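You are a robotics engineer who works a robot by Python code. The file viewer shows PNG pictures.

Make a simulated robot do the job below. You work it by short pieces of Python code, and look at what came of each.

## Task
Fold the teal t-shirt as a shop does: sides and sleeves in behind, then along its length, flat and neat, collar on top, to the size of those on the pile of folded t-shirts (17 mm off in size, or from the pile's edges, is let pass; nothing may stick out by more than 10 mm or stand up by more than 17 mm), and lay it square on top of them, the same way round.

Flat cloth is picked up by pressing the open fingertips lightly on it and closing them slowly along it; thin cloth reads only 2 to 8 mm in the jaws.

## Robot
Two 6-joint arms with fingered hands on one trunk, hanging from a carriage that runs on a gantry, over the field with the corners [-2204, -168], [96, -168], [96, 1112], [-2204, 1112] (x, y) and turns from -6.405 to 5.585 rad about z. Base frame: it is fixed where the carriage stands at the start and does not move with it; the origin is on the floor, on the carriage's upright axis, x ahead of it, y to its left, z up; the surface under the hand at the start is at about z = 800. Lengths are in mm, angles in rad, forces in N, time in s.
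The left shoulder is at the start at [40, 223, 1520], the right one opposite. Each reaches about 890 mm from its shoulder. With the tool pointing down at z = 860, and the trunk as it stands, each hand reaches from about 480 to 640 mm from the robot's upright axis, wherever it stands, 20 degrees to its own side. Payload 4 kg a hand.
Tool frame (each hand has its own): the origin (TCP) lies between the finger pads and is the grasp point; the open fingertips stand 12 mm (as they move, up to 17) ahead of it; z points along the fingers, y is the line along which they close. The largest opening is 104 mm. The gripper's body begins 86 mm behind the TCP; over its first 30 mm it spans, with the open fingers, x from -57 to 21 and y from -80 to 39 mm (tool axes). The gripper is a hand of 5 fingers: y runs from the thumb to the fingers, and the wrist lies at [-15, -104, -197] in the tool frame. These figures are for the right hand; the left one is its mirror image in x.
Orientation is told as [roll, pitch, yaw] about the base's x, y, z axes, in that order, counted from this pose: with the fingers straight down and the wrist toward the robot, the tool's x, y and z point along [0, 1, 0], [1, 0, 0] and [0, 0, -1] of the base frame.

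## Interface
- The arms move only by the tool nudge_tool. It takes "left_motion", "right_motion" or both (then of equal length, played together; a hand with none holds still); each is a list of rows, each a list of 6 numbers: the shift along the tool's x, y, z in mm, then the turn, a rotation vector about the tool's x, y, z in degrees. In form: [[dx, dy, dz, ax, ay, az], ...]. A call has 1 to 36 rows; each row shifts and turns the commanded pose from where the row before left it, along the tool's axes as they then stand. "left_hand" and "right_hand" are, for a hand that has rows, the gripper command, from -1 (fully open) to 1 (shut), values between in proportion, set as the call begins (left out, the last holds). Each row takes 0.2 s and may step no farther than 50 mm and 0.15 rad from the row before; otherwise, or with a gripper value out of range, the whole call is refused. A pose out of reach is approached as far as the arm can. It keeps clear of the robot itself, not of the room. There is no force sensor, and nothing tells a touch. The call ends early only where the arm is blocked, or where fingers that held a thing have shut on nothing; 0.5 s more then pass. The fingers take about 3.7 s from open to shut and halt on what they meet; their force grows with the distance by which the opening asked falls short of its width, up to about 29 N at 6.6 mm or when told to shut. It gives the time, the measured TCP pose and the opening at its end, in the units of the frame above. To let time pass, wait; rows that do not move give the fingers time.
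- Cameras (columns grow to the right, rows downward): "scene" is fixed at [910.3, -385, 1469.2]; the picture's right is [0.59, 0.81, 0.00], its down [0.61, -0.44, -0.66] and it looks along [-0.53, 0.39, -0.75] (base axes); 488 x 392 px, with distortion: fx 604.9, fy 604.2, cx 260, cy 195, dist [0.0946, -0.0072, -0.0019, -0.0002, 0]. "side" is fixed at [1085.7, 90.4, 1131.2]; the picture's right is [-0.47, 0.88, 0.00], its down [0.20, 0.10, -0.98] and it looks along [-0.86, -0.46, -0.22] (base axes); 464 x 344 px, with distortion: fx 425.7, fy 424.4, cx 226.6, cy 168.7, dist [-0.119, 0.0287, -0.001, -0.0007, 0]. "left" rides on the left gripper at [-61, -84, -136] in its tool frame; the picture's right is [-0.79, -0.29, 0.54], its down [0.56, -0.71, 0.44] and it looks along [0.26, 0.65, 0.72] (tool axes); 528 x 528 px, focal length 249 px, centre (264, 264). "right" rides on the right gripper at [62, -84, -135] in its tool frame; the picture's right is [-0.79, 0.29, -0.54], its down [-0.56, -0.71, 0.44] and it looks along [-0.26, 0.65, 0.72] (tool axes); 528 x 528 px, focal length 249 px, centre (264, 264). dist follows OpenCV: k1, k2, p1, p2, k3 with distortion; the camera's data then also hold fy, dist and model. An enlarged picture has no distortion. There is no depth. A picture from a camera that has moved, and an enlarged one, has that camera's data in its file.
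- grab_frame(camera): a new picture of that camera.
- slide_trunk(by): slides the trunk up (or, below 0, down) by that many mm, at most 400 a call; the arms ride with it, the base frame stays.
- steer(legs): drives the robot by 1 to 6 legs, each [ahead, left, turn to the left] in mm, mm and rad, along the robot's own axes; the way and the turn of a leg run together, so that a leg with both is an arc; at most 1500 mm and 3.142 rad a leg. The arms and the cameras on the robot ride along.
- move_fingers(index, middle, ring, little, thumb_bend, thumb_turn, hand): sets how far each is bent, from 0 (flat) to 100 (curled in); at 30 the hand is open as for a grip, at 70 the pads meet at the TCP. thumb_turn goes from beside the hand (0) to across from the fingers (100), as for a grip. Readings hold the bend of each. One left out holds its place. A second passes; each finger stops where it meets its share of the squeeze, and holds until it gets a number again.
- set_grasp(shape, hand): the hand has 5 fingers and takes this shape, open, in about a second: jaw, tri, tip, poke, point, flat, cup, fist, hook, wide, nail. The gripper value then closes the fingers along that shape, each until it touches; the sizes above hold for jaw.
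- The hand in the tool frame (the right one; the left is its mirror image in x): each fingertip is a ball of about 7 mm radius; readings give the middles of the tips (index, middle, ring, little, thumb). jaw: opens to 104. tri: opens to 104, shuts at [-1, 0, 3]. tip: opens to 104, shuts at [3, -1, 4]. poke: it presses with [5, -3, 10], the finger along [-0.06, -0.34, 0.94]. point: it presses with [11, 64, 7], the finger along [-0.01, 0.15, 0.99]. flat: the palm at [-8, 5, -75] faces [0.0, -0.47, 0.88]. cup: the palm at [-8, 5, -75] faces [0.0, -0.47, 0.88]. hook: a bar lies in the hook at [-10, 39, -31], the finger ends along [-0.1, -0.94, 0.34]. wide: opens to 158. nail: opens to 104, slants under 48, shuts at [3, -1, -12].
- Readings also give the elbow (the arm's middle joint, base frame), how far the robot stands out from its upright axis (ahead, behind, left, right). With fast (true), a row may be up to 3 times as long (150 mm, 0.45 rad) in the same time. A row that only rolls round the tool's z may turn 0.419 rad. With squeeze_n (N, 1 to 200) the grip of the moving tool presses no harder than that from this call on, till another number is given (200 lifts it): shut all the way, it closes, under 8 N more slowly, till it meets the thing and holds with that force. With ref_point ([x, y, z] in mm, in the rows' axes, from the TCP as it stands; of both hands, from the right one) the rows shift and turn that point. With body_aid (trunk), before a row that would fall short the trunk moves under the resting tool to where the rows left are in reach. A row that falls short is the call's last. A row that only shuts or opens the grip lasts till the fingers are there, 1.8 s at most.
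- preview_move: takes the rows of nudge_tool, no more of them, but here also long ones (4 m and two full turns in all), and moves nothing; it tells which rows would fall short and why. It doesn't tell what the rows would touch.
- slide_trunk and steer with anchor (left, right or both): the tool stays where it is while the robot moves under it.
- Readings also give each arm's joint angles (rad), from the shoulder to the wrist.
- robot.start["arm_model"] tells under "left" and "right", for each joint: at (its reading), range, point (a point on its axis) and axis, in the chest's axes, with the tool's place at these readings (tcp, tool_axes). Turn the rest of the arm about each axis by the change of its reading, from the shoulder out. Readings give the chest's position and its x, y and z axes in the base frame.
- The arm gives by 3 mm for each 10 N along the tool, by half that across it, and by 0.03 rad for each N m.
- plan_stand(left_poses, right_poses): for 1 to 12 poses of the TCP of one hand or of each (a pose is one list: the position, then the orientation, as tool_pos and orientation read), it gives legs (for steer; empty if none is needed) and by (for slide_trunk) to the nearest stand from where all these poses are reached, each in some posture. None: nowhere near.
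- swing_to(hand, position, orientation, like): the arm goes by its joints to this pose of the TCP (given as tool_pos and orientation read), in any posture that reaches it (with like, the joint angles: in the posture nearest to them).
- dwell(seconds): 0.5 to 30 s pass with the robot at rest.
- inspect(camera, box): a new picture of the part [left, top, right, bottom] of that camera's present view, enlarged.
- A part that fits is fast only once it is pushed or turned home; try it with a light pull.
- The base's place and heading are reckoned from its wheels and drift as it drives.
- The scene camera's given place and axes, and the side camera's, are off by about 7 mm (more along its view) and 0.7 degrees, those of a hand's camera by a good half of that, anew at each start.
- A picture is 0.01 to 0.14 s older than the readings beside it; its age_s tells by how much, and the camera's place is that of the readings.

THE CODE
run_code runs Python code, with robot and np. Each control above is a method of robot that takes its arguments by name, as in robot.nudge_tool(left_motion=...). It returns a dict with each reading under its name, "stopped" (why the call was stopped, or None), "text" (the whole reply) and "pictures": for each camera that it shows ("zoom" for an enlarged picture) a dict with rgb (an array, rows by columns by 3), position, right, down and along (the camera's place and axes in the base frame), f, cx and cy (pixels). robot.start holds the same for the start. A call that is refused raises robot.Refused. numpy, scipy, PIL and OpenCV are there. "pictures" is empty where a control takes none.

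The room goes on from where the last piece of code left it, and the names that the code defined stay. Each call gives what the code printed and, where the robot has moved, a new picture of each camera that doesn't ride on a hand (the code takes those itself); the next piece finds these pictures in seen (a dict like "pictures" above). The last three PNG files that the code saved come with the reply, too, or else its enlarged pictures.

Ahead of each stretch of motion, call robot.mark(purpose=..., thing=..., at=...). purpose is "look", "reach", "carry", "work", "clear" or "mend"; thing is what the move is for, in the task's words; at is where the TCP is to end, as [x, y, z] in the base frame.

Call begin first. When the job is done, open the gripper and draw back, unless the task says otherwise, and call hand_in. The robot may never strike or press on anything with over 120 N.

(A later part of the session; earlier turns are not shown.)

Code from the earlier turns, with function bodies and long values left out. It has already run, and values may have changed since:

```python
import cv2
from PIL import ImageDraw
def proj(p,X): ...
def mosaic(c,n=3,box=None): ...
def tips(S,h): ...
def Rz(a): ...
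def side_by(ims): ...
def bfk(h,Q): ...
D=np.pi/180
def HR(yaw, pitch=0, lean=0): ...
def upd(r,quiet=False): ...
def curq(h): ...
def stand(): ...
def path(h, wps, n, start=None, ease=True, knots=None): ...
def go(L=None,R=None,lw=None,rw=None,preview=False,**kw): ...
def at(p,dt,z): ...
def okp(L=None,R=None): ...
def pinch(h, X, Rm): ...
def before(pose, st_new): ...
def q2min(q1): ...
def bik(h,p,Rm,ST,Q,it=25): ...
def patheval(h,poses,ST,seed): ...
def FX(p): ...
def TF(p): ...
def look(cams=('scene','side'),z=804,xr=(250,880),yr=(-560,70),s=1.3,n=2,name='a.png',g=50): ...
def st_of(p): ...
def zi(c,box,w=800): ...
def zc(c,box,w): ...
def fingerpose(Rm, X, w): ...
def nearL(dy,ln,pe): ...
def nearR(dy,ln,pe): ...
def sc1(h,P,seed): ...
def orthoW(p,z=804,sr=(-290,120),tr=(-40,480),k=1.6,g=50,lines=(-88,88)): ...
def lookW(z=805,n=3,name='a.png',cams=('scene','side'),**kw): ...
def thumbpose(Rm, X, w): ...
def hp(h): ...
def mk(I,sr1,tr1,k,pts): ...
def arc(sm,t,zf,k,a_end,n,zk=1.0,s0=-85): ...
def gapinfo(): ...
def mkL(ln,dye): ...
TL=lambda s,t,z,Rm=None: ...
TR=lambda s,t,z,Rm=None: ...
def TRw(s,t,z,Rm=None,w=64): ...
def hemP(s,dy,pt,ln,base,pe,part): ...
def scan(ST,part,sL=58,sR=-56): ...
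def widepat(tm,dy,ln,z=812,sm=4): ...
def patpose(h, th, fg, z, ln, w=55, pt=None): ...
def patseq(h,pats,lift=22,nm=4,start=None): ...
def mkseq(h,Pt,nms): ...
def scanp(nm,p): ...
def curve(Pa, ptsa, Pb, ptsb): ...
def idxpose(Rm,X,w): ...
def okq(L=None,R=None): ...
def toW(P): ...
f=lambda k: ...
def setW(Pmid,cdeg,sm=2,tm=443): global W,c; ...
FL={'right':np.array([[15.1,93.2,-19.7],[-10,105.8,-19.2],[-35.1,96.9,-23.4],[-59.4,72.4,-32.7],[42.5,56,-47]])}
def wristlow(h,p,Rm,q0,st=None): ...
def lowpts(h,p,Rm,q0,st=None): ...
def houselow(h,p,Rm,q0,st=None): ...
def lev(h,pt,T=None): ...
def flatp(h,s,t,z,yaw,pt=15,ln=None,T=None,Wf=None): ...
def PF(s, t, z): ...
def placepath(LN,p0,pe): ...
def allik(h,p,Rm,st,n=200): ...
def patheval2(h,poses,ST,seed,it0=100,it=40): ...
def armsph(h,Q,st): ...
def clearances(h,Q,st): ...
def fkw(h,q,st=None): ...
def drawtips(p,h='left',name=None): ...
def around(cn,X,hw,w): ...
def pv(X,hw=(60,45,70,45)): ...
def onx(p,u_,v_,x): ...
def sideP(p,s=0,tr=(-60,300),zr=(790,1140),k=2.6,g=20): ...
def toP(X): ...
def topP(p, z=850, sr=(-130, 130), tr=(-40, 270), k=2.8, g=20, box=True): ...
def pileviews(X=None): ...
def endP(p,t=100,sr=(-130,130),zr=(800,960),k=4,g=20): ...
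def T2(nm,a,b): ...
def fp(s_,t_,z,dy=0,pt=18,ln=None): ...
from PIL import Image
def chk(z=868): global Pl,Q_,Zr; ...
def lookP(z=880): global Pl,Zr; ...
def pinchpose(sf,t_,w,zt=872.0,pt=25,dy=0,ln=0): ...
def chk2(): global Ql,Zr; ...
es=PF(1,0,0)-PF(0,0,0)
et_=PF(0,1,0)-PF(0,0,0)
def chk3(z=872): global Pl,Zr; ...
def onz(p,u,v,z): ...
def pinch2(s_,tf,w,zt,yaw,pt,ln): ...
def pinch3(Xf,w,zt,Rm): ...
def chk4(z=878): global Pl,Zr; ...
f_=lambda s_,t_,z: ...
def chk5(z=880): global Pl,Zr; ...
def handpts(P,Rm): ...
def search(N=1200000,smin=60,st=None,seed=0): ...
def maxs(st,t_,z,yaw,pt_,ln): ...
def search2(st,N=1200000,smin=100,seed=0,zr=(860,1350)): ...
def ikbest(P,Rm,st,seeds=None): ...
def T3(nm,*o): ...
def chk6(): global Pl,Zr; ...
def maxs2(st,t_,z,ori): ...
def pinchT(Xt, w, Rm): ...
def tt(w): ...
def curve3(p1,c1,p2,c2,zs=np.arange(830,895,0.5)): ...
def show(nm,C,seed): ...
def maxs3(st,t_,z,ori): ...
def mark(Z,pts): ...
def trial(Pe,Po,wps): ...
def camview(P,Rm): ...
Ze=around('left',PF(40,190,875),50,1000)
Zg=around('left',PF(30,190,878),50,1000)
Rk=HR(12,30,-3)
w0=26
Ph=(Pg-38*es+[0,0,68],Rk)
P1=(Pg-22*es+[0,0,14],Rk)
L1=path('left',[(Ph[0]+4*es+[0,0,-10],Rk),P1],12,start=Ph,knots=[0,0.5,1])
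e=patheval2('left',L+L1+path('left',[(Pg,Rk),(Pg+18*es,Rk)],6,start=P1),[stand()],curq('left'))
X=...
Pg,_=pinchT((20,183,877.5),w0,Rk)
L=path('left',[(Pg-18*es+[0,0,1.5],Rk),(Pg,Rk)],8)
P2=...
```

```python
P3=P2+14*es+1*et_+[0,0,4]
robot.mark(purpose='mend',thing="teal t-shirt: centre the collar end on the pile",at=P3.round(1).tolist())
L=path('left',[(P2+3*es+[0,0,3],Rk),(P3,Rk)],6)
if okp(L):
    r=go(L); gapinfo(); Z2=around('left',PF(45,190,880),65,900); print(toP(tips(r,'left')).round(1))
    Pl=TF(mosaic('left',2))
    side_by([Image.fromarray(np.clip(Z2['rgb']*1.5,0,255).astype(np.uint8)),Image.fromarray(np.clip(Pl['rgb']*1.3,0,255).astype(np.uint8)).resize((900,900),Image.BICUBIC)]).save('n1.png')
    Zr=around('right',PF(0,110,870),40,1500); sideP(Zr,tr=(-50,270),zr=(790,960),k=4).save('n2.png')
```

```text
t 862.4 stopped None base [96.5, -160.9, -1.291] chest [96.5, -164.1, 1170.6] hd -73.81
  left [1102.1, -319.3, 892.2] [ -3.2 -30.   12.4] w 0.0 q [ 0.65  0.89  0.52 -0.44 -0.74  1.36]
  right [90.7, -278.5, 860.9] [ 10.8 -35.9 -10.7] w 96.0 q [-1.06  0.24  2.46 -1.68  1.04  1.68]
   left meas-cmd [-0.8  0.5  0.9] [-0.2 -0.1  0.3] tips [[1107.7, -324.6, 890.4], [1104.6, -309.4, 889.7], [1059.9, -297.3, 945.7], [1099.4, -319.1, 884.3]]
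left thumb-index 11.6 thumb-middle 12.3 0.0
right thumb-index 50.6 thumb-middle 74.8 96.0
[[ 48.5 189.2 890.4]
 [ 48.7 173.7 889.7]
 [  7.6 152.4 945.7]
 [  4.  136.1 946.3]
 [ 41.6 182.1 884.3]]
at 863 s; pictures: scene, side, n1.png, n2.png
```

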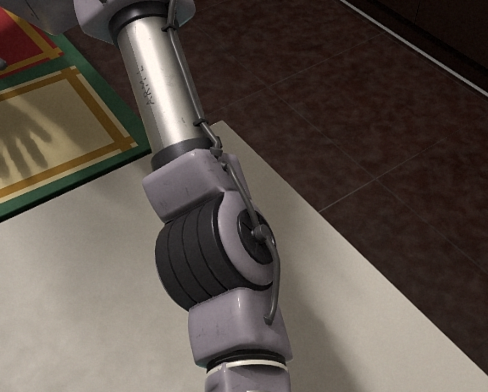

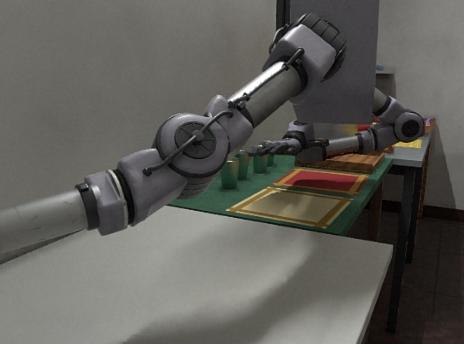

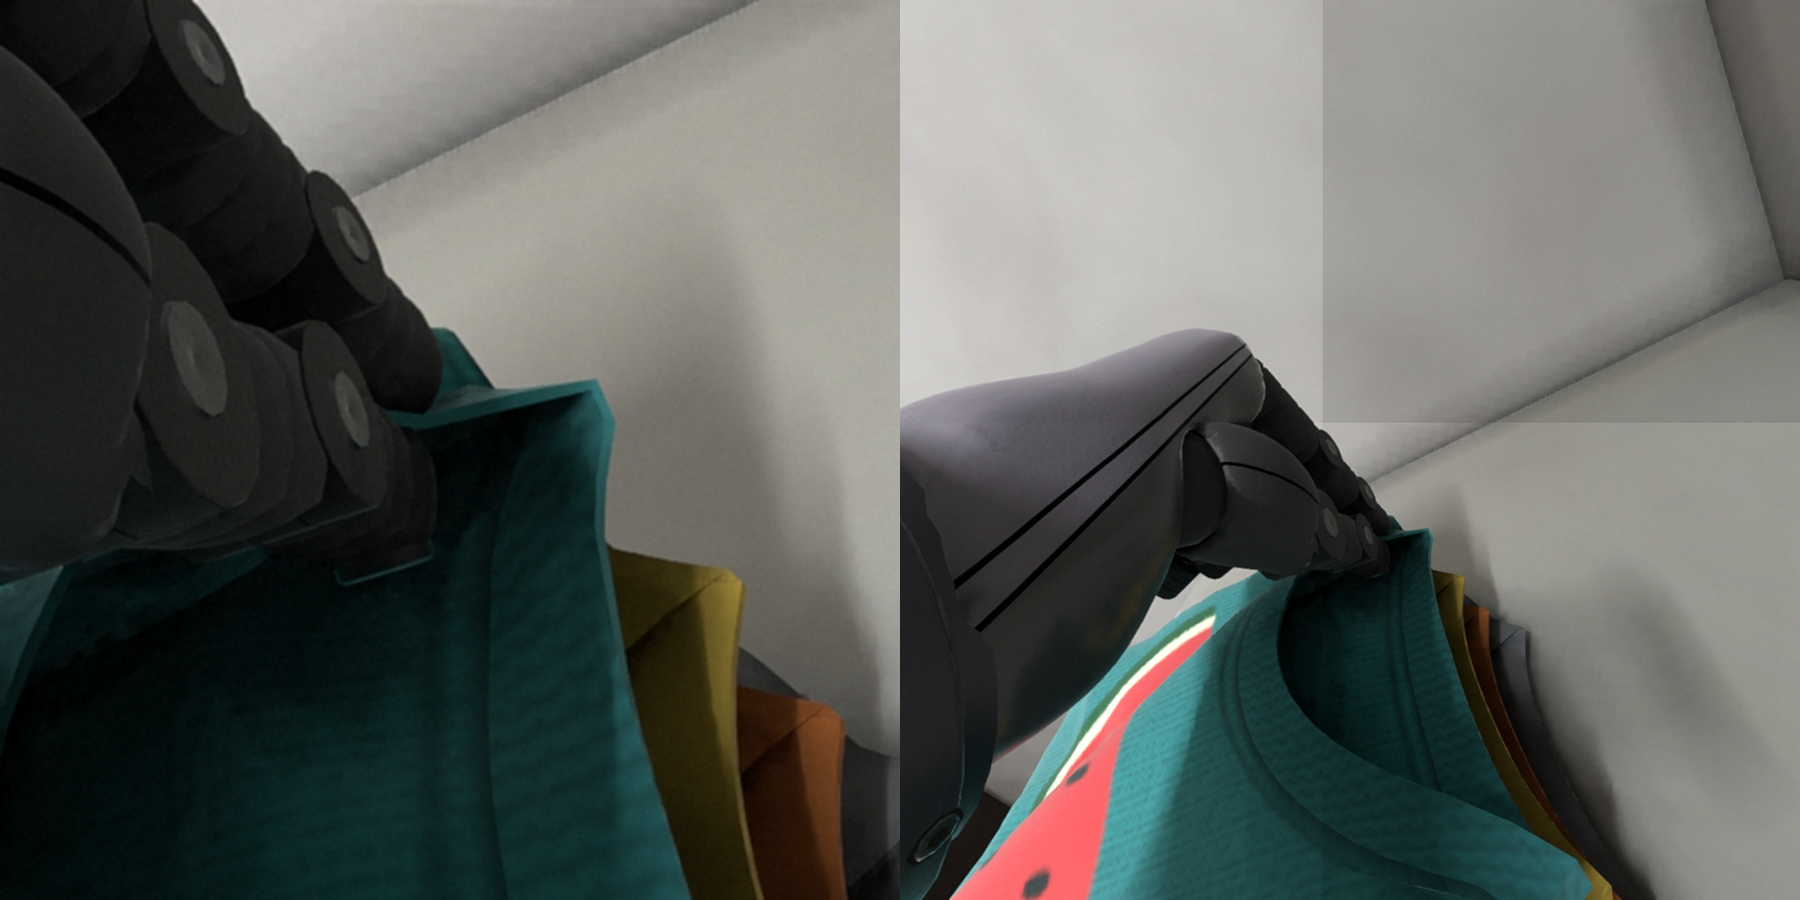

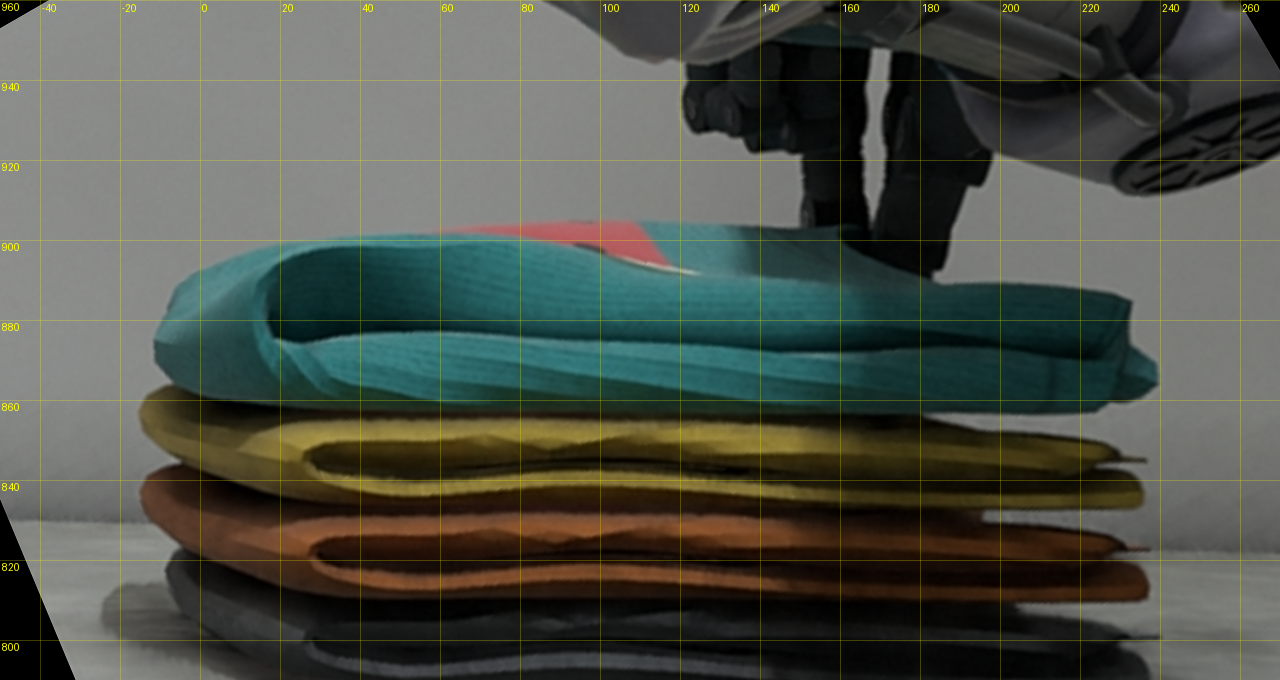

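```python
uv=proj(Zr,PF(0,239,867))
T3('near collar tip',(Pl,678*1056/900,856*1056/900),(Zr,uv[0],uv[1]))
for z in (872,878,884): print('far tip',onz(Z2,598,380,z),'shoulder',onz(Z2,448,328,z))
print('yellow tip',onz(Z2,738,578,851))
print([ (z,np.round(onz(Z2,598,380,z))) for z in (880,)])
```

```text
near collar tip [-59.6 214.4 871.2] [2.1 2.1]
far tip [ 54.9 204.1 872. ] shoulder [ 80.8 187.9 872. ]
far tip [ 45.8 205.9 878. ] shoulder [ 70.1 190.6 878. ]
far tip [ 36.6 207.7 884. ] shoulder [ 59.4 193.4 884. ]
yellow tip [ 42.9 205.9 851. ]
[(880, array([ 43., 206., 880.]))]
at 863 s; pictures: none, as the robot has not moved
```

```python
P4=P3-1*es+[0,0,2]
La=path('left',[(P4,Rk)],5,ease=False)
Lb=path('left',[(P4-16*es+[0,0,3],Rk),(P4-26*es+[0,0,25],Rk),(PF(-10,165,948),HR(16,26,-2))],13,start=La[-1])
e=patheval2('left',La+Lb,[stand()],curq('left')); print(e['ok'],e['sv'].round(0),e['marg'].round(2),e['Q'][-1,0].round(2))
print([toP(p+tt(24)@Rm.T)[3].round(0).tolist() for p,Rm in [La[-1]]+Lb[::2]])
robot.mark(purpose='clear',thing="teal t-shirt",at=Lb[-1][0].round(1).tolist())
if e['ok'][0] and e['sv'][0]>8 and okp(La+Lb):
    r=go(La+Lb,lw=24)
    r=upd(robot.set_grasp(shape='flat',hand='left'),True)
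    lookP(885); Pn3=Pl
```

```text
[ True] [33.] [0.48] [ 0.34  1.04  1.11 -0.08 -1.23  1.32]
[[28.0, 184.0, 880.0], [22.0, 184.0, 881.0], [11.0, 184.0, 884.0], [4.0, 184.0, 900.0], [-4.0, 182.0, 914.0], [-13.0, 178.0, 925.0], [-21.0, 172.0, 932.0], [-27.0, 166.0, 936.0]]
t 867.3 stopped None base [96.5, -160.9, -1.291] chest [96.4, -164.1, 1170.6] hd -73.81
  left [1044.9, -312.7, 948.1] [ -2.  -26.3  16. ] w 23.0 q [ 0.33  1.04  1.12 -0.08 -1.23  1.33]
  right [90.5, -278.6, 860.9] [ 10.8 -35.9 -10.7] w 96.0 q [-1.06  0.24  2.46 -1.68  1.04  1.68]
   left meas-cmd [-0.5  0.6  0.1] [ 0.1 -0.3 -0. ] tips [[1064.7, -314.2, 952.8], [1060.2, -297.7, 952.3], [1008.1, -294.4, 993.5], [1028.8, -317.7, 936.4]]
[-145.844  227.298 1038.554]
at 868 s; pictures: scene, side, n1.png, n2.png
```

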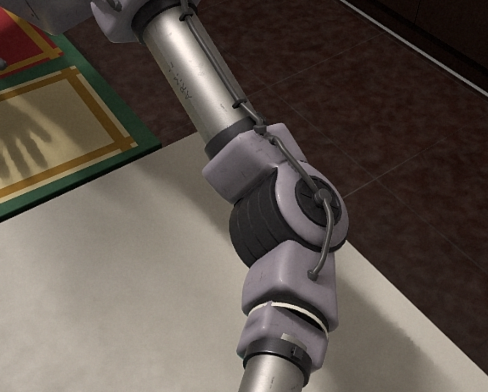

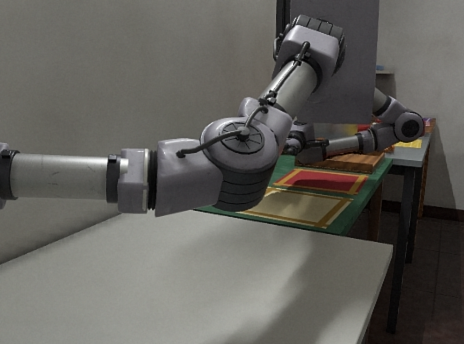

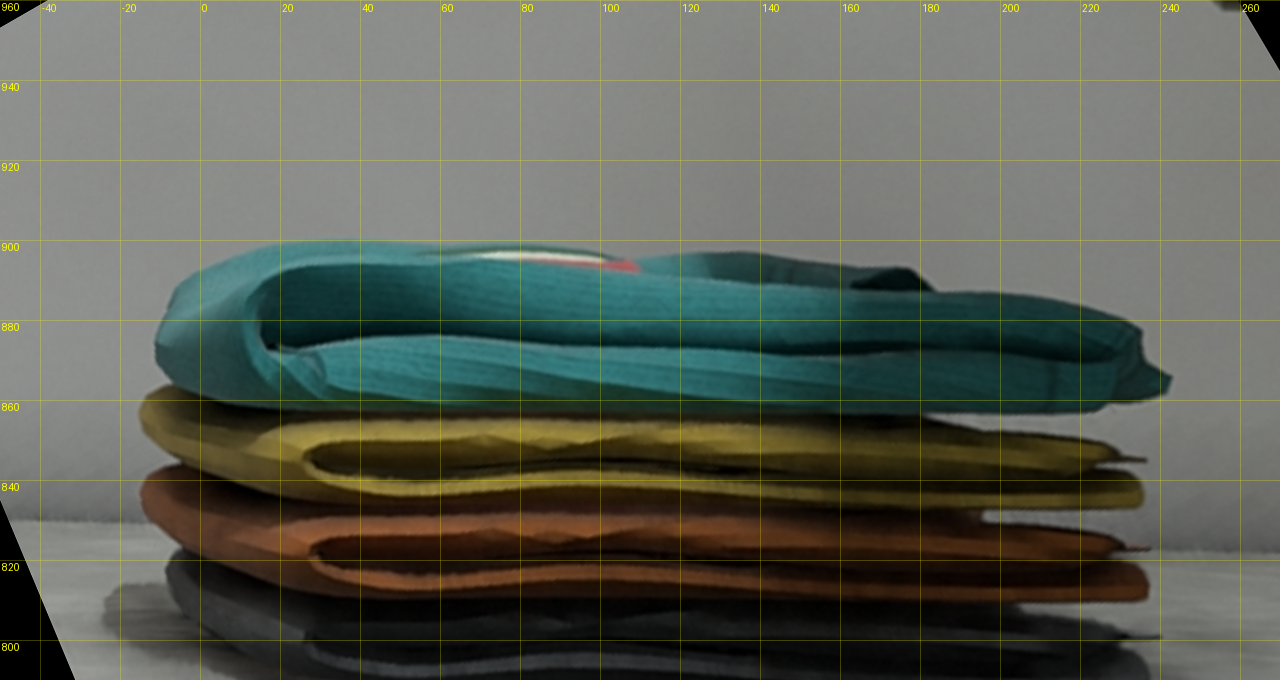

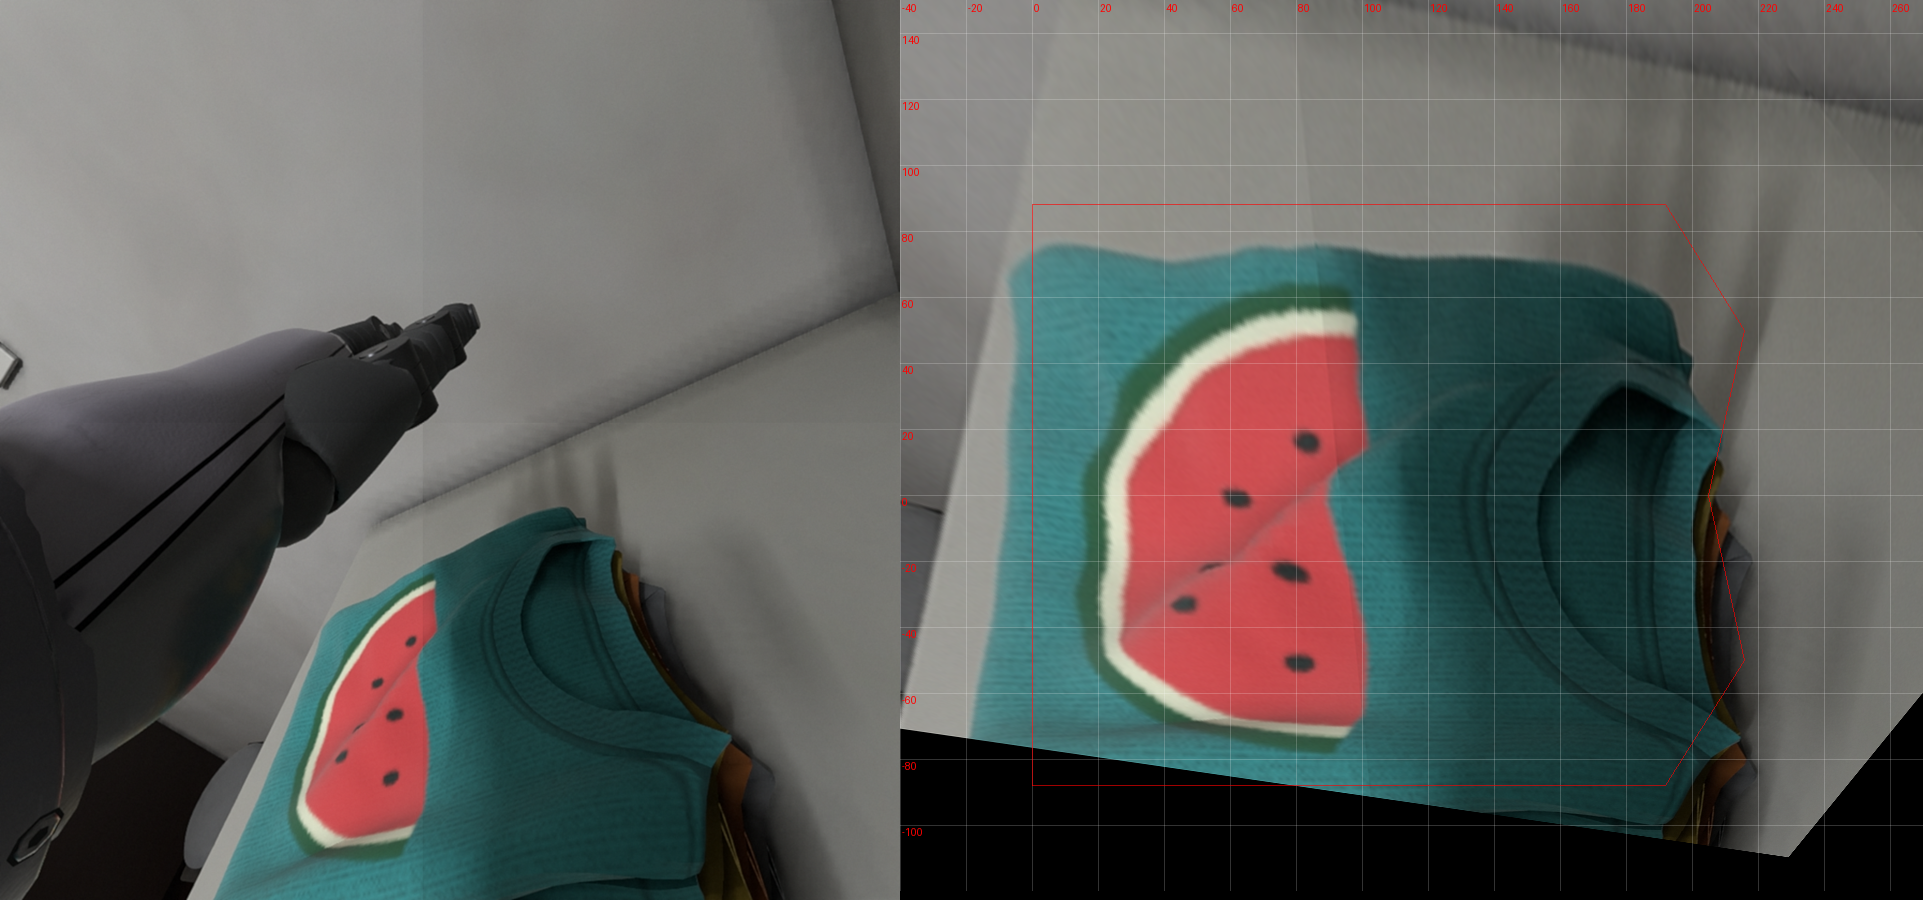

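```python
def press(s_,t_,dy,z=878,pt=23,hold=10,zh=912,n=9,start=None):
    H_=fp(s_,t_,zh,dy,pt); Pp=fp(s_,t_,z,dy,pt)
    return path('left',[H_,Pp],n+5,start=start)+[Pp]*hold+path('left',[H_],4,start=Pp)
LA=press(60,158,4,n=10)
LD=press(58,52,22,n=9,start=LA[-1])
e=patheval2('left',LA+LD,[stand()],curq('left')); print(e['ok'],e['sv'].round(0),e['marg'].round(2),e['Q'][-1,0].round(2),len(LA),len(LD))
for Lx in (LA,LD): print([toP(p+FL['left']@Rm.T)[1].round(0).tolist() for p,Rm in Lx[:15:2]])
```

```text
[ True] [48.] [0.64] [ 0.21  0.97  1.03 -0.11 -1.37  1.63] 29 28
[[75.0, 150.0, 1006.0], [71.0, 152.0, 991.0], [66.0, 155.0, 973.0], [62.0, 157.0, 952.0], [60.0, 158.0, 930.0], [60.0, 158.0, 909.0], [60.0, 158.0, 891.0], [60.0, 158.0, 878.0]]
[[60.0, 148.0, 912.0], [61.0, 123.0, 912.0], [62.0, 95.0, 912.0], [61.0, 72.0, 912.0], [59.0, 56.0, 912.0], [58.0, 52.0, 908.0], [58.0, 52.0, 887.0], [58.0, 52.0, 878.0]]
at 868 s; pictures: none, as the robot has not moved
```

```python
robot.mark(purpose='work',thing="teal t-shirt: press the far shoulder flat",at=LA[15][0].round(1).tolist())
if okp(LA):
    r=go(LA[:-4]); print(toP(tips(r,'left')).round(1)[:,2])
    robot.mark(purpose='work',thing="teal t-shirt: press the far end of the fold flat",at=LD[15][0].round(1).tolist())
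    L=LA[-4:]+LD[:-4]
    if okp(L):
        r=go(L); print(toP(tips(r,'left')).round(1)[:,2])
```

```text
t 873.3 stopped None base [96.5, -160.9, -1.291] chest [96.7, -164.0, 1170.6] hd -73.81
  left [1028.5, -326.3, 821.1] [ -2.8 -23.1  16.3] w 0.0 q [ 0.34  0.85  0.9  -0.24 -1.04  1.46]
  right [90.9, -278.4, 860.9] [ 10.8 -36.  -10.7] w 96.0 q [-1.06  0.24  2.46 -1.68  1.04  1.68]
   left meas-cmd [0.2 1.2 1.2] [ 0.2 -0.   0. ] tips [[1108.3, -317.9, 882.1], [1112.8, -290.7, 879.7], [1095.3, -269.3, 880.1], [1069.5, -354.3, 887.9]]
[882.1 879.7 880.1 882.  887.9]
t 879.0 stopped None base [96.5, -160.9, -1.291] chest [96.7, -164.0, 1170.6] hd -73.81
  left [1018.9, -247.6, 820.6] [ -3.2 -23.2  34.7] w 96.0 q [ 0.24  0.91  0.94 -0.18 -1.3   1.66]
  right [90.9, -278.5, 860.9] [ 10.8 -35.9 -10.7] w 96.0 q [-1.06  0.24  2.46 -1.68  1.04  1.68]
   left meas-cmd [-0.   0.9  0.7] [-0.  -0.3  0.3] tips [[1091.7, -214.3, 881.9], [1086.2, -187.3, 880.3], [1064.1, -172.3, 879.5], [1067.8, -260.3, 888.2]]
[881.9 880.3 879.5 881.2 888.2]
at 879 s; pictures: scene, side
```

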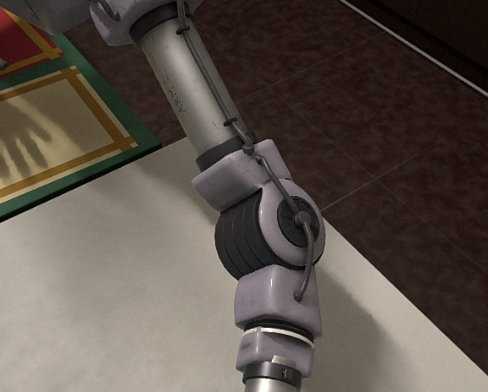

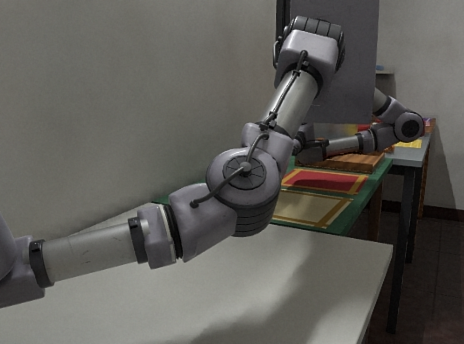

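```python
rng_=np.random.default_rng(1); st=stand()
N=600000
lo=np.array([-0.4,0.7,0.25,-0.6,-1.9,0.0]); hi=np.array([1.4,1.9,1.7,2.2,-0.25,2.9])
Qs=lo+(hi-lo)*rng_.random((N,6))
pp,RR,ps,axs=bfk('left',Qs); Rs_=Rz(st[2]); c_=st[[0,1,3]]
Pw=pp@Rs_.T+c_; Rw=Rs_@RR; PSw=ps@Rs_.T+c_
C=Pw+Rw@np.array([-61,-84,-136.]); Cp=toP(C)
m=(Cp[:,0]>10)&(Cp[:,1]>-60)&(Cp[:,1]<70)&(Cp[:,2]>1050)&(Cp[:,2]<1260)
print(m.sum())
Qs,Pw,Rw,C,Cp,PSw=Qs[m],Pw[m],Rw[m],C[m],Cp[m],PSw[m]
pts=np.array([PF(s,t,875) for s,t in ((-110,-12),(90,-15),(90,200),(-20,-15),(-100,200))])
rel_=np.einsum('nji,nkj->nki',Rw,pts[None]-C[:,None])
a_=rel_@np.array([0.26,0.65,0.72]); U=264+249*(rel_@np.array([-0.79,-0.29,0.54]))/a_; V=264+249*(rel_@np.array([0.56,-0.71,0.44]))/a_
inside=(a_>0)&(U>8)&(U<520)&(V>8)&(V<520)
# hand mask (flat hand) in the picture: left of the fingers, above the line from (0,520) to (290,180)
hand=(U<292)&(V>168)&(V<530-1.05*U)
vis=inside&~hand
HP=Pw[:,None]+np.einsum('nij,kj->nki',Rw,np.vstack([FL['left'],[-61,-84,-136],[15,-104,-197]]))
clr=np.minimum(np.linalg.norm(HP-[1086,90,1131],axis=2).min(1),np.linalg.norm(PSw-[1086,90,1131],axis=2).min(1))
good=vis[:,[1,2,3]].all(1)&(clr>150)&(HP[:,:,2].min(1)>950)&(Qs[:,1]>q2min(Qs[:,0])+0.08)
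print(good.sum(), (good&vis.all(1)).sum())
idx=np.where(good)[0]; sc=Cp[idx,0]-0.5*np.abs(Cp[idx,1]-10)+15*vis[idx].sum(1)-25*np.abs(Qs[idx]-curq('left')).max(1)
for i in idx[np.argsort(-sc)[:12]]:
    print(Qs[i].round(2),'cam',Cp[i].round(0),'tcp',toP(Pw[i]).round(0),vis[i].astype(int),'clr',clr[i].round(0),np.c_[U[i],V[i]].round(0)[:4].tolist())
```

```text
19480
634 143
[ 0.78  1.35  0.57  0.5  -1.25  1.73] cam [  51.   11. 1200.] tcp [  96.    4. 1035.] [1 1 1 1 0] clr 180.0 [[98.0, 519.0], [234.0, 340.0], [383.0, 464.0], [168.0, 424.0]]
[ 0.95  1.29  0.45  0.25 -1.38  1.73] cam [  54.    2. 1173.] tcp [  76.  -27. 1006.] [1 1 1 1 0] clr 162.0 [[146.0, 497.0], [285.0, 337.0], [464.0, 510.0], [214.0, 415.0]]
[ 1.01  1.34  0.41  0.63 -1.38  1.18] cam [  36.    5. 1168.] tcp [ 43.  10. 997.] [1 1 1 1 1] clr 202.0 [[201.0, 462.0], [252.0, 274.0], [429.0, 322.0], [225.0, 369.0]]
[ 0.54  1.46  0.66  1.02 -1.48  1.74] cam [  45.    4. 1181.] tcp [  34.   16. 1011.] [1 1 1 1 1] clr 211.0 [[175.0, 394.0], [268.0, 252.0], [416.0, 352.0], [217.0, 327.0]]
[ 1.01  1.26  0.46  0.3  -1.57  1.97] cam [  53.   -3. 1164.] tcp [ 44.  -9. 994.] [1 1 1 1 0] clr 183.0 [[154.0, 390.0], [302.0, 290.0], [428.0, 476.0], [221.0, 343.0]]
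[ 1.12  1.35  0.58  0.48 -1.53  1.55] cam [  40.   -4. 1247.] tcp [  50.   15. 1077.] [1 1 1 1 1] clr 183.0 [[165.0, 406.0], [246.0, 279.0], [366.0, 358.0], [203.0, 344.0]]
[ 0.9   1.26  0.5   0.35 -1.22  1.81] cam [  51.   27. 1179.] tcp [  95.   24. 1014.] [1 1 1 1 0] clr 202.0 [[61.0, 488.0], [221.0, 319.0], [365.0, 459.0], [144.0, 398.0]]
[ 0.92  1.35  0.43  0.56 -1.37  1.79] cam [  65.  -35. 1170.] tcp [  72.  -19. 1000.] [1 1 1 1 0] clr 174.0 [[132.0, 435.0], [270.0, 303.0], [398.0, 446.0], [197.0, 370.0]]
[ 1.09  1.33  0.49  0.54 -1.78  1.94] cam [  49.  -29. 1180.] tcp [   3.   -1. 1018.] [1 1 1 1 1] clr 198.0 [[205.0, 323.0], [331.0, 229.0], [439.0, 377.0], [258.0, 282.0]]
[ 0.77  1.4   0.55  0.6  -1.2   1.82] cam [  61.  -26. 1223.] tcp [ 110.  -12. 1060.] [1 1 1 1 0] clr 154.0 [[70.0, 506.0], [218.0, 346.0], [337.0, 470.0], [146.0, 421.0]]
[ 1.04  1.28  0.58  0.69 -1.28  2.57] cam [  57.  -12. 1201.] tcp [  86.   96. 1072.] [1 1 1 1 0] clr 227.0 [[11.0, 159.0], [211.0, 135.0], [237.0, 291.0], [108.0, 146.0]]
[ 1.38  1.32  0.35  0.87 -1.72  2.11] cam [  53.  -22. 1163.] tcp [ -15.   94. 1058.] [1 1 1 1 1] clr 210.0 [[140.0, 163.0], [298.0, 31.0], [370.0, 220.0], [199.0, 111.0]]
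at 879 s; pictures: none, as the robot has not moved
```

```python
def FKw(q):
    pp,RR,ps,axs=bfk('left',np.atleast_2d(q)); st=stand(); R_=Rz(st[2])
    sv=np.linalg.svd(np.concatenate([np.cross(axs,pp[:,None]-ps),200*axs],2),compute_uv=False)[:,-1]
    return pp@R_.T+st[[0,1,3]],R_@RR,sv
Lu=path('left',[fp(58,52,935,22,23)],6)
qa=patheval2('left',Lu,[stand()],curq('left'))['Q'][-1,0]
for qb in ([1.0,1.33,0.52,0.5,-1.7,1.9],[0.9,1.36,0.52,0.55,-1.6,1.85],[0.54,1.46,0.66,1.02,-1.48,1.74],[0.8,1.38,0.55,0.6,-1.55,1.8]):
    u=np.linspace(0,1,21)[1:]; u=0.55*u+0.45*(3*u**2-2*u**3)
    Pw,Rw,sv=FKw(qa+(np.array(qb)-qa)*u[:,None])
    HP=np.array([handpts(p,Rm) for p,Rm in zip(Pw,Rw)])
    print(qb,'sv',sv.min().round(0),'low',HP[:,:5,2].min().round(0),'clr',np.linalg.norm(HP-[1086,90,1131],axis=2).min().round(0),camview(Pw[-1],Rw[-1]))
```

```text
[1.0, 1.33, 0.52, 0.5, -1.7, 1.9] sv 2.0 low 940.0 clr 181.0 (array([  51.,  -21., 1182.]), [[198.0, 357.0], [321.0, 263.0], [456.0, 432.0], [318.0, 528.0]])
[0.9, 1.36, 0.52, 0.55, -1.6, 1.85] sv 1.0 low 939.0 clr 166.0 (array([  56.,  -29., 1181.]), [[188.0, 394.0], [310.0, 288.0], [457.0, 457.0], [322.0, 580.0]])
[0.54, 1.46, 0.66, 1.02, -1.48, 1.74] sv 0.0 low 935.0 clr 209.0 (array([  45.,    3., 1184.]), [[178.0, 388.0], [268.0, 254.0], [431.0, 363.0], [347.0, 510.0]])
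[0.8, 1.38, 0.55, 0.6, -1.55, 1.8] sv 1.0 low 939.0 clr 161.0 (array([  55.,  -24., 1183.]), [[187.0, 420.0], [305.0, 301.0], [470.0, 466.0], [344.0, 620.0]])
at 879 s; pictures: none, as the robot has not moved
```

```python
def detsv(Q):
    pp,RR,ps,axs=bfk('left',np.atleast_2d(Q)); J=np.concatenate([np.cross(axs,pp[:,None]-ps),200*axs],2)
    return np.sign(np.linalg.det(J))*np.linalg.svd(J,compute_uv=False)[:,-1]
sg=np.sign(detsv(qa))[0]
Qs=lo+(hi-lo)*rng_.random((900000,6))
pp,RR,ps,axs=bfk('left',Qs); Pw=pp@Rs_.T+c_; Rw=Rs_@RR; PSw=ps@Rs_.T+c_
C=Pw+Rw@np.array([-61,-84,-136.]); Cp=toP(C)
m=(Cp[:,0]>-40)&(Cp[:,1]>-80)&(Cp[:,1]<130)&(Cp[:,2]>1040)&(Cp[:,2]<1300)
Qs,Pw,Rw,C,Cp,PSw=Qs[m],Pw[m],Rw[m],C[m],Cp[m],PSw[m]
dv=detsv(Qs)*sg
rel_=np.einsum('nji,nkj->nki',Rw,pts[None]-C[:,None])
a_=rel_@np.array([0.26,0.65,0.72]); U=264+249*(rel_@np.array([-0.79,-0.29,0.54]))/a_; V=264+249*(rel_@np.array([0.56,-0.71,0.44]))/a_
vis=(a_>0)&(U>8)&(U<520)&(V>8)&(V<520)&~((U<292)&(V>168)&(V<530-1.05*U))
HP=Pw[:,None]+np.einsum('nij,kj->nki',Rw,np.vstack([FL['left'],[-61,-84,-136],[15,-104,-197]]))
clr=np.minimum(np.linalg.norm(HP-[1086,90,1131],axis=2).min(1),np.linalg.norm(PSw-[1086,90,1131],axis=2).min(1))
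good=vis[:,[1,2,3]].all(1)&(clr>150)&(HP[:,:,2].min(1)>950)&(Qs[:,1]>q2min(Qs[:,0])+0.06)&(dv>9)
print(good.sum(), (good&vis.all(1)).sum())
idx=np.where(good)[0]; sc=Cp[idx,0]-0.4*np.abs(Cp[idx,1]-0)+15*vis[idx].sum(1)
for i in idx[np.argsort(-sc)[:12]]:
    print(Qs[i].round(2),'sv',dv[i].round(0),'cam',Cp[i].round(0),'tcp',toP(Pw[i]).round(0),vis[i].astype(int),'clr',clr[i].round(0),np.c_[U[i],V[i]].round(0)[:4].tolist())
```

```text
407 35
[ 1.28  1.23  0.63  0.09 -1.85  2.02] sv 11.0 cam [  23.    3. 1268.] tcp [  13.    6. 1097.] [1 1 1 1 1] clr 168.0 [[197.0, 336.0], [309.0, 274.0], [383.0, 405.0], [247.0, 307.0]]
[ 1.28  1.23  0.65  0.6  -1.57  2.8 ] sv 10.0 cam [  32.   -4. 1239.] tcp [  43.  118. 1120.] [1 1 1 1 0] clr 256.0 [[128.0, 83.0], [297.0, 86.0], [284.0, 244.0], [205.0, 83.0]]
[ 1.3   1.25  0.62  0.13 -1.58  1.64] sv 10.0 cam [  25.   23. 1288.] tcp [  51.   27. 1118.] [1 1 1 1 1] clr 164.0 [[155.0, 402.0], [245.0, 296.0], [349.0, 385.0], [198.0, 349.0]]
[ 1.16  1.23  0.57  0.07 -1.68  1.95] sv 10.0 cam [  35.   13. 1236.] tcp [  41.   -4. 1066.] [1 1 1 1 0] clr 152.0 [[170.0, 385.0], [293.0, 304.0], [391.0, 455.0], [227.0, 346.0]]
[ 1.15  1.21  0.55  0.14 -1.75  2.45] sv 9.0 cam [  33.  -12. 1217.] tcp [  32.    1. 1046.] [0 1 1 1 1] clr 177.0 [[160.0, 307.0], [305.0, 289.0], [327.0, 460.0], [225.0, 298.0]]
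[ 1.1   1.22  0.66  0.56 -1.65  2.73] sv 11.0 cam [  29.   14. 1203.] tcp [  28.   99. 1054.] [1 1 1 1 0] clr 260.0 [[145.0, 165.0], [308.0, 153.0], [307.0, 311.0], [218.0, 158.0]]
[ 1.14  1.15  0.53  0.35 -1.34  2.69] sv 11.0 cam [  36.   32. 1189.] tcp [  73.  113. 1043.] [1 1 1 1 0] clr 271.0 [[42.0, 147.0], [241.0, 148.0], [248.0, 314.0], [140.0, 146.0]]
[ 1.35  1.19  0.56 -0.05 -1.87  1.77] sv 12.0 cam [  18.   27. 1255.] tcp [  -3.    5. 1087.] [1 1 1 1 1] clr 168.0 [[228.0, 355.0], [329.0, 269.0], [446.0, 397.0], [273.0, 315.0]]
[ 1.16  1.32  0.79  0.9  -1.68  2.47] sv 9.0 cam [  27.   17. 1268.] tcp [   2.  133. 1145.] [1 1 1 1 0] clr 288.0 [[111.0, 136.0], [247.0, 60.0], [300.0, 210.0], [170.0, 101.0]]
[ 1.08  1.22  0.73  0.48 -1.52  2.79] sv 14.0 cam [  25.   13. 1237.] tcp [  58.  100. 1093.] [1 1 1 1 0] clr 257.0 [[94.0, 151.0], [257.0, 155.0], [255.0, 298.0], [173.0, 151.0]]
[ 1.4   1.15  0.52  0.21 -1.61  2.89] sv 11.0 cam [  19.   -6. 1236.] tcp [  45.   82. 1092.] [1 1 1 1 0] clr 255.0 [[160.0, 141.0], [307.0, 175.0], [271.0, 309.0], [228.0, 155.0]]
[ 1.08  1.15  0.46 -0.04 -1.55  2.08] sv 11.0 cam [  35.   47. 1179.] tcp [  50.   10. 1012.] [1 1 1 1 0] clr 184.0 [[133.0, 395.0], [288.0, 308.0], [408.0, 513.0], [206.0, 352.0]]
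at 879 s; pictures: none, as the robot has not moved
```

```python
for qb in ([1.08,1.15,0.46,-0.04,-1.55,2.08],[1.08,1.17,0.54,0.1,-1.6,2.2],[1.1,1.2,0.62,0.4,-1.65,2.55],[1.15,1.17,0.56,0.1,-1.7,2.2],[1.1,1.16,0.56,0.25,-1.6,2.45]):
    Pw,Rw,sv=FKw(qa+(np.array(qb)-qa)*u[:,None])
    HP=np.array([handpts(p,Rm) for p,Rm in zip(Pw,Rw)])
    print(qb,'sv',sv.min().round(0),'low',HP[:,:5,2].min().round(0),'clr',np.linalg.norm(HP-[1086,90,1131],axis=2).min().round(0),camview(Pw[-1],Rw[-1]))
```

```text
[1.08, 1.15, 0.46, -0.04, -1.55, 2.08] sv 10.0 low 941.0 clr 186.0 (array([  35.,   47., 1176.]), [[139.0, 389.0], [291.0, 308.0], [431.0, 548.0], [227.0, 711.0]])
[1.08, 1.17, 0.54, 0.1, -1.6, 2.2] sv 11.0 low 940.0 clr 199.0 (array([  34.,   40., 1196.]), [[136.0, 339.0], [279.0, 278.0], [369.0, 473.0], [202.0, 567.0]])
[1.1, 1.2, 0.62, 0.4, -1.65, 2.55] sv 11.0 low 939.0 clr 245.0 (array([  32.,   19., 1203.]), [[141.0, 225.0], [289.0, 201.0], [314.0, 371.0], [179.0, 395.0]])
[1.15, 1.17, 0.56, 0.1, -1.7, 2.2] sv 12.0 low 941.0 clr 201.0 (array([  29.,   36., 1212.]), [[162.0, 321.0], [294.0, 267.0], [374.0, 448.0], [223.0, 519.0]])
[1.1, 1.16, 0.56, 0.25, -1.6, 2.45] sv 11.0 low 939.0 clr 238.0 (array([  32.,   36., 1191.]), [[128.0, 258.0], [280.0, 224.0], [322.0, 406.0], [171.0, 449.0]])
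at 879 s; pictures: none, as the robot has not moved
```

```python
for qb in ([1.25,1.19,0.56,0.0,-1.75,1.85],[1.25,1.18,0.55,0.05,-1.68,1.75],[1.2,1.17,0.53,0.05,-1.65,1.7],[1.22,1.18,0.55,0.15,-1.65,1.6]):
    Pw,Rw,sv=FKw(qa+(np.array(qb)-qa)*u[:,None])
    HP=np.array([handpts(p,Rm) for p,Rm in zip(Pw,Rw)])
    print(qb,'sv',sv.min().round(0),'low',HP[:,:5,2].min().round(0),'clr',np.linalg.norm(HP-[1086,90,1131],axis=2).min().round(0),camview(Pw[-1],Rw[-1]))
```

```text
[1.25, 1.19, 0.56, 0.0, -1.75, 1.85] sv 12.0 low 943.0 clr 170.0 (array([  25.,   36., 1239.]), [[200.0, 365.0], [307.0, 283.0], [434.0, 437.0], [308.0, 548.0]])
[1.25, 1.18, 0.55, 0.05, -1.68, 1.75] sv 11.0 low 943.0 clr 192.0 (array([  23.,   54., 1234.]), [[187.0, 365.0], [284.0, 269.0], [420.0, 398.0], [315.0, 527.0]])
[1.2, 1.17, 0.53, 0.05, -1.65, 1.7] sv 11.0 low 942.0 clr 200.0 (array([  23.,   66., 1212.]), [[189.0, 378.0], [286.0, 269.0], [446.0, 401.0], [339.0, 555.0]])
[1.22, 1.18, 0.55, 0.15, -1.65, 1.6] sv 11.0 low 942.0 clr 221.0 (array([  18.,   72., 1219.]), [[184.0, 366.0], [266.0, 251.0], [422.0, 351.0], [341.0, 498.0]])
at 879 s; pictures: none, as the robot has not moved
```

```python
qb=np.array([1.27,1.19,0.57,0.04,-1.74,1.78])
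u=np.linspace(0,1,19)[1:]; u=0.55*u+0.45*(3*u**2-2*u**3)
Pw,Rw,sv=FKw(qa+(qb-qa)*u[:,None]); print(sv.min(),camview(Pw[-1],Rw[-1]),(Pw[0]-Lu[-1][0]).round(1))
L=Lu+list(zip(Pw,Rw))
robot.mark(purpose='look',thing="teal t-shirt: its edges against the pile's",at=L[-1][0].round(1).tolist())
if okp(L):
    r=go(L)
    Pt=TF(mosaic('left',4,box=[140,210,500,528])); print(toP(Pt['position']))
    topP(Pt,880,sr=(-140,120),tr=(-50,250),k=4.5,box=False).save('n1.png')
    Zr=around('right',PF(0,110,870),40,1500); sideP(Zr,tr=(-50,270),zr=(790,960),k=4).save('n2.png')
```

```text
11.655601793821031 (array([  22.,   43., 1244.]), [[198.0, 359.0], [296.0, 270.0], [424.0, 403.0], [315.0, 518.0]]) [ 4.6 -0.2 10.7]
t 884.3 stopped None base [96.5, -160.9, -1.291] chest [96.6, -164.3, 1170.5] hd -73.81
  left [1042.1, -171.1, 1074.5] [-20.2  24.6  82.1] w 0.0 q [ 1.25  1.2   0.59  0.06 -1.75  1.79]
  right [90.8, -278.8, 860.9] [ 10.8 -35.9 -10.7] w 96.0 q [-1.06  0.24  2.46 -1.68  1.04  1.68]
   left meas-cmd [-0.7  0.7  0.5] [ 0.1 -0.   0.2] tips [[1061.0, -73.8, 1060.7], [1039.9, -67.1, 1044.5], [1013.7, -72.0, 1044.4], [1074.6, -98.9, 1103.7]]
[  18.061   41.264 1248.381]
at 884 s; pictures: scene, side, n1.png, n2.png
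```

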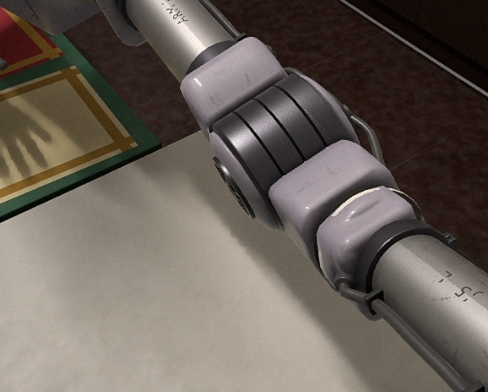

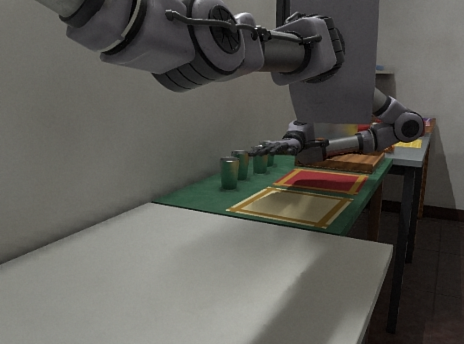

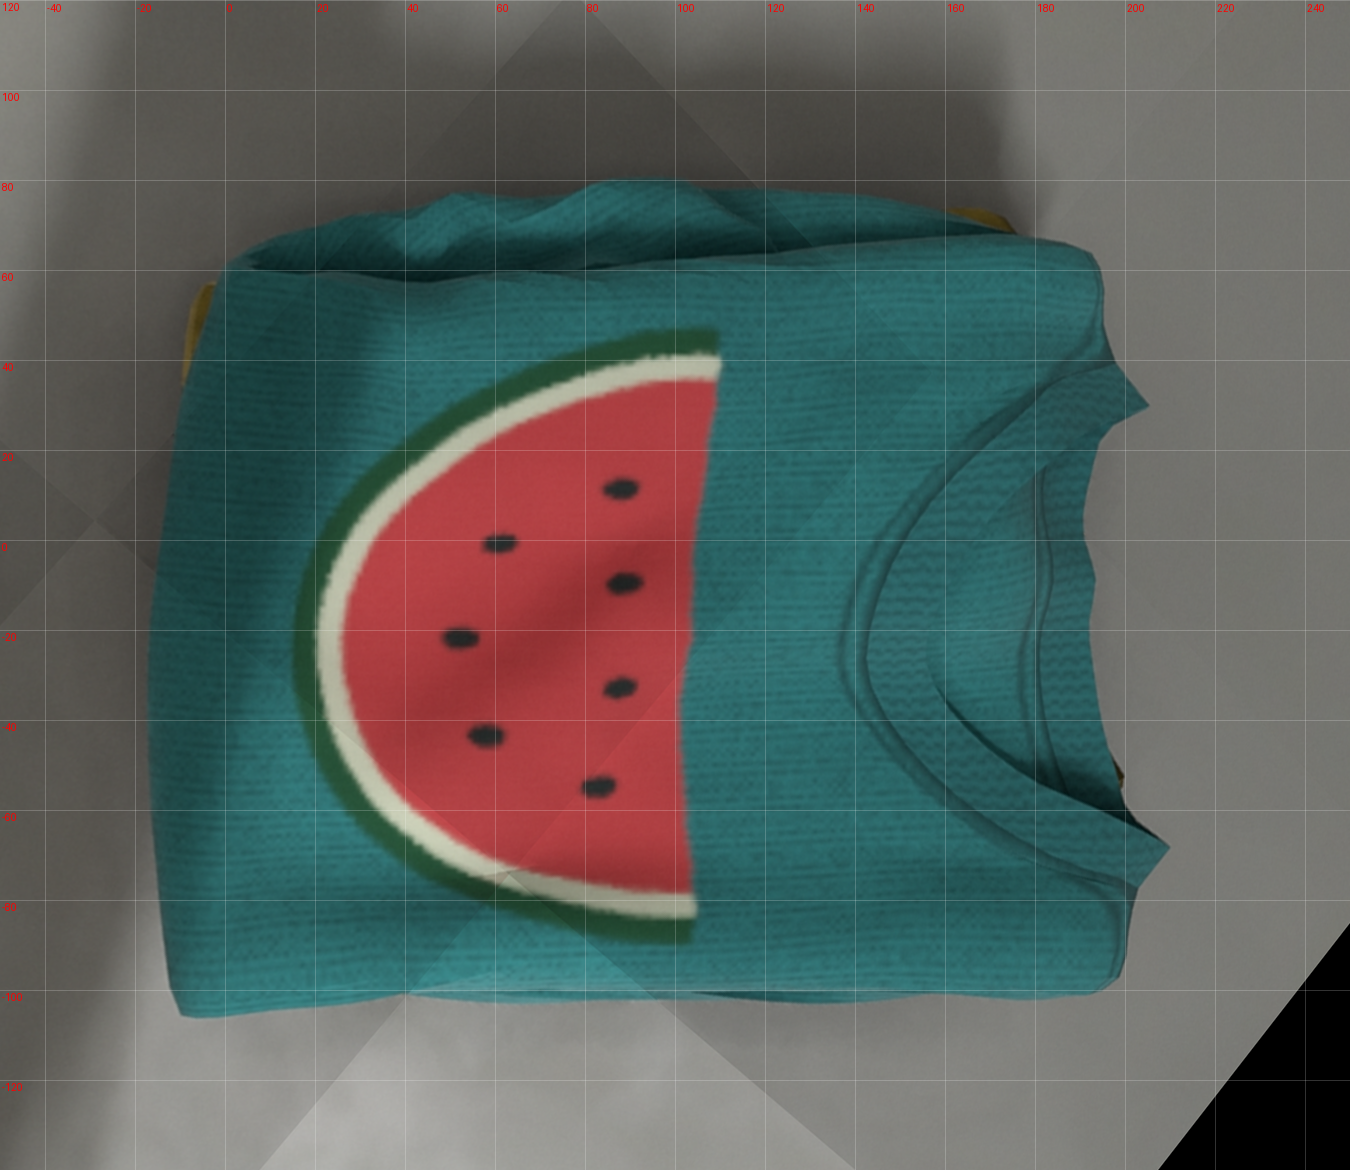

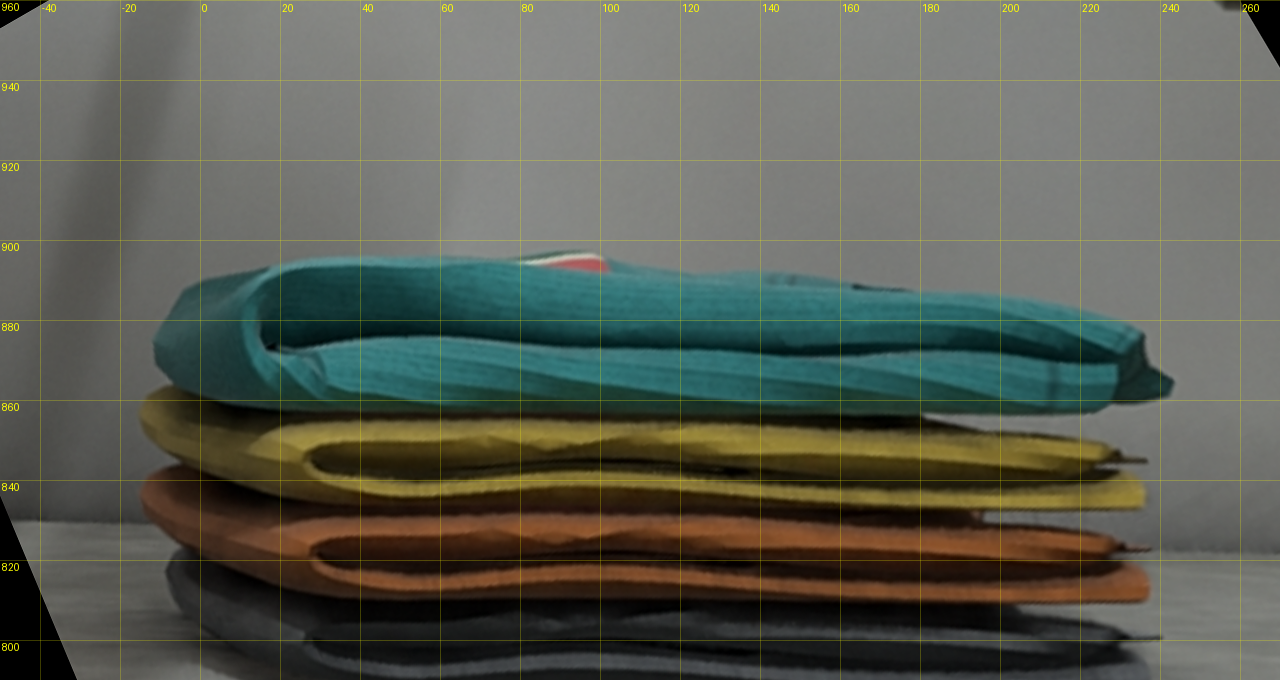

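```python
ang=4.4*D; O_=np.array([-25,-1.4])
def PG(v,u_,z): 
    s_=O_[0]+v*np.cos(ang)+u_*np.sin(ang); t_=O_[1]-v*np.sin(ang)+u_*np.cos(ang); return PF(s_,t_,z)
def toG(Xp):
    Xp=np.asarray(Xp,float); d=Xp[...,:2]-O_; return np.stack([d[...,0]*np.cos(ang)-d[...,1]*np.sin(ang),d[...,0]*np.sin(ang)+d[...,1]*np.cos(ang),Xp[...,2]],-1)
def topG(p,z=877,vr=(-125,125),ur=(-45,245),k=4.5,g=20):
    vs=np.arange(vr[1],vr[0],-1/k); us=np.arange(ur[0],ur[1],1/k); T,S_=np.meshgrid(us,vs); O=PG(0,0,z); ev=PG(1,0,z)-O; eu=PG(0,1,z)-O
    uv=proj(p,O+S_[...,None]*ev+T[...,None]*eu).astype(np.float32)
    I=Image.fromarray(np.clip(cv2.remap(np.ascontiguousarray(p['rgb']),uv[...,0]-0.5,uv[...,1]-0.5,cv2.INTER_CUBIC)*1.35,0,255).astype(np.uint8)); d=ImageDraw.Draw(I,'RGBA')
    for s in range(int(np.ceil(vr[0]/g)*g),vr[1]+1,g):
        r_=(vr[1]-s)*k; d.line([(0,r_),(I.width,r_)],fill=(255,255,255,45)); d.text((2,r_+1),str(s),fill=(255,0,0,255))
    for t in range(int(np.ceil(ur[0]/g)*g),ur[1]+1,g):
        q=(t-ur[0])*k; d.line([(q,0),(q,I.height)],fill=(255,255,255,45)); d.text((q+2,2),str(t),fill=(255,0,0,255))
    P_=[(-85,0),(-62,-7),(0,-10),(62,-7),(85,0),(82,50),(92,191),(60,197),(50,211.5),(0,200),(-50,211.5),(-60,197),(-92,191),(-82,50),(-85,0)]
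    d.line([((t-ur[0])*k,(vr[1]-s)*k) for s,t in P_],fill=(255,255,0,200))
    return I
topG(Pt).save('n1.png')
Zh=around('left',PF(70,90,875),70,1300); Image.fromarray(np.clip(Zh['rgb']*1.6,0,255).astype(np.uint8)).save('n2.png')
```

```text
at 884 s; pictures: n1.png, n2.png
```

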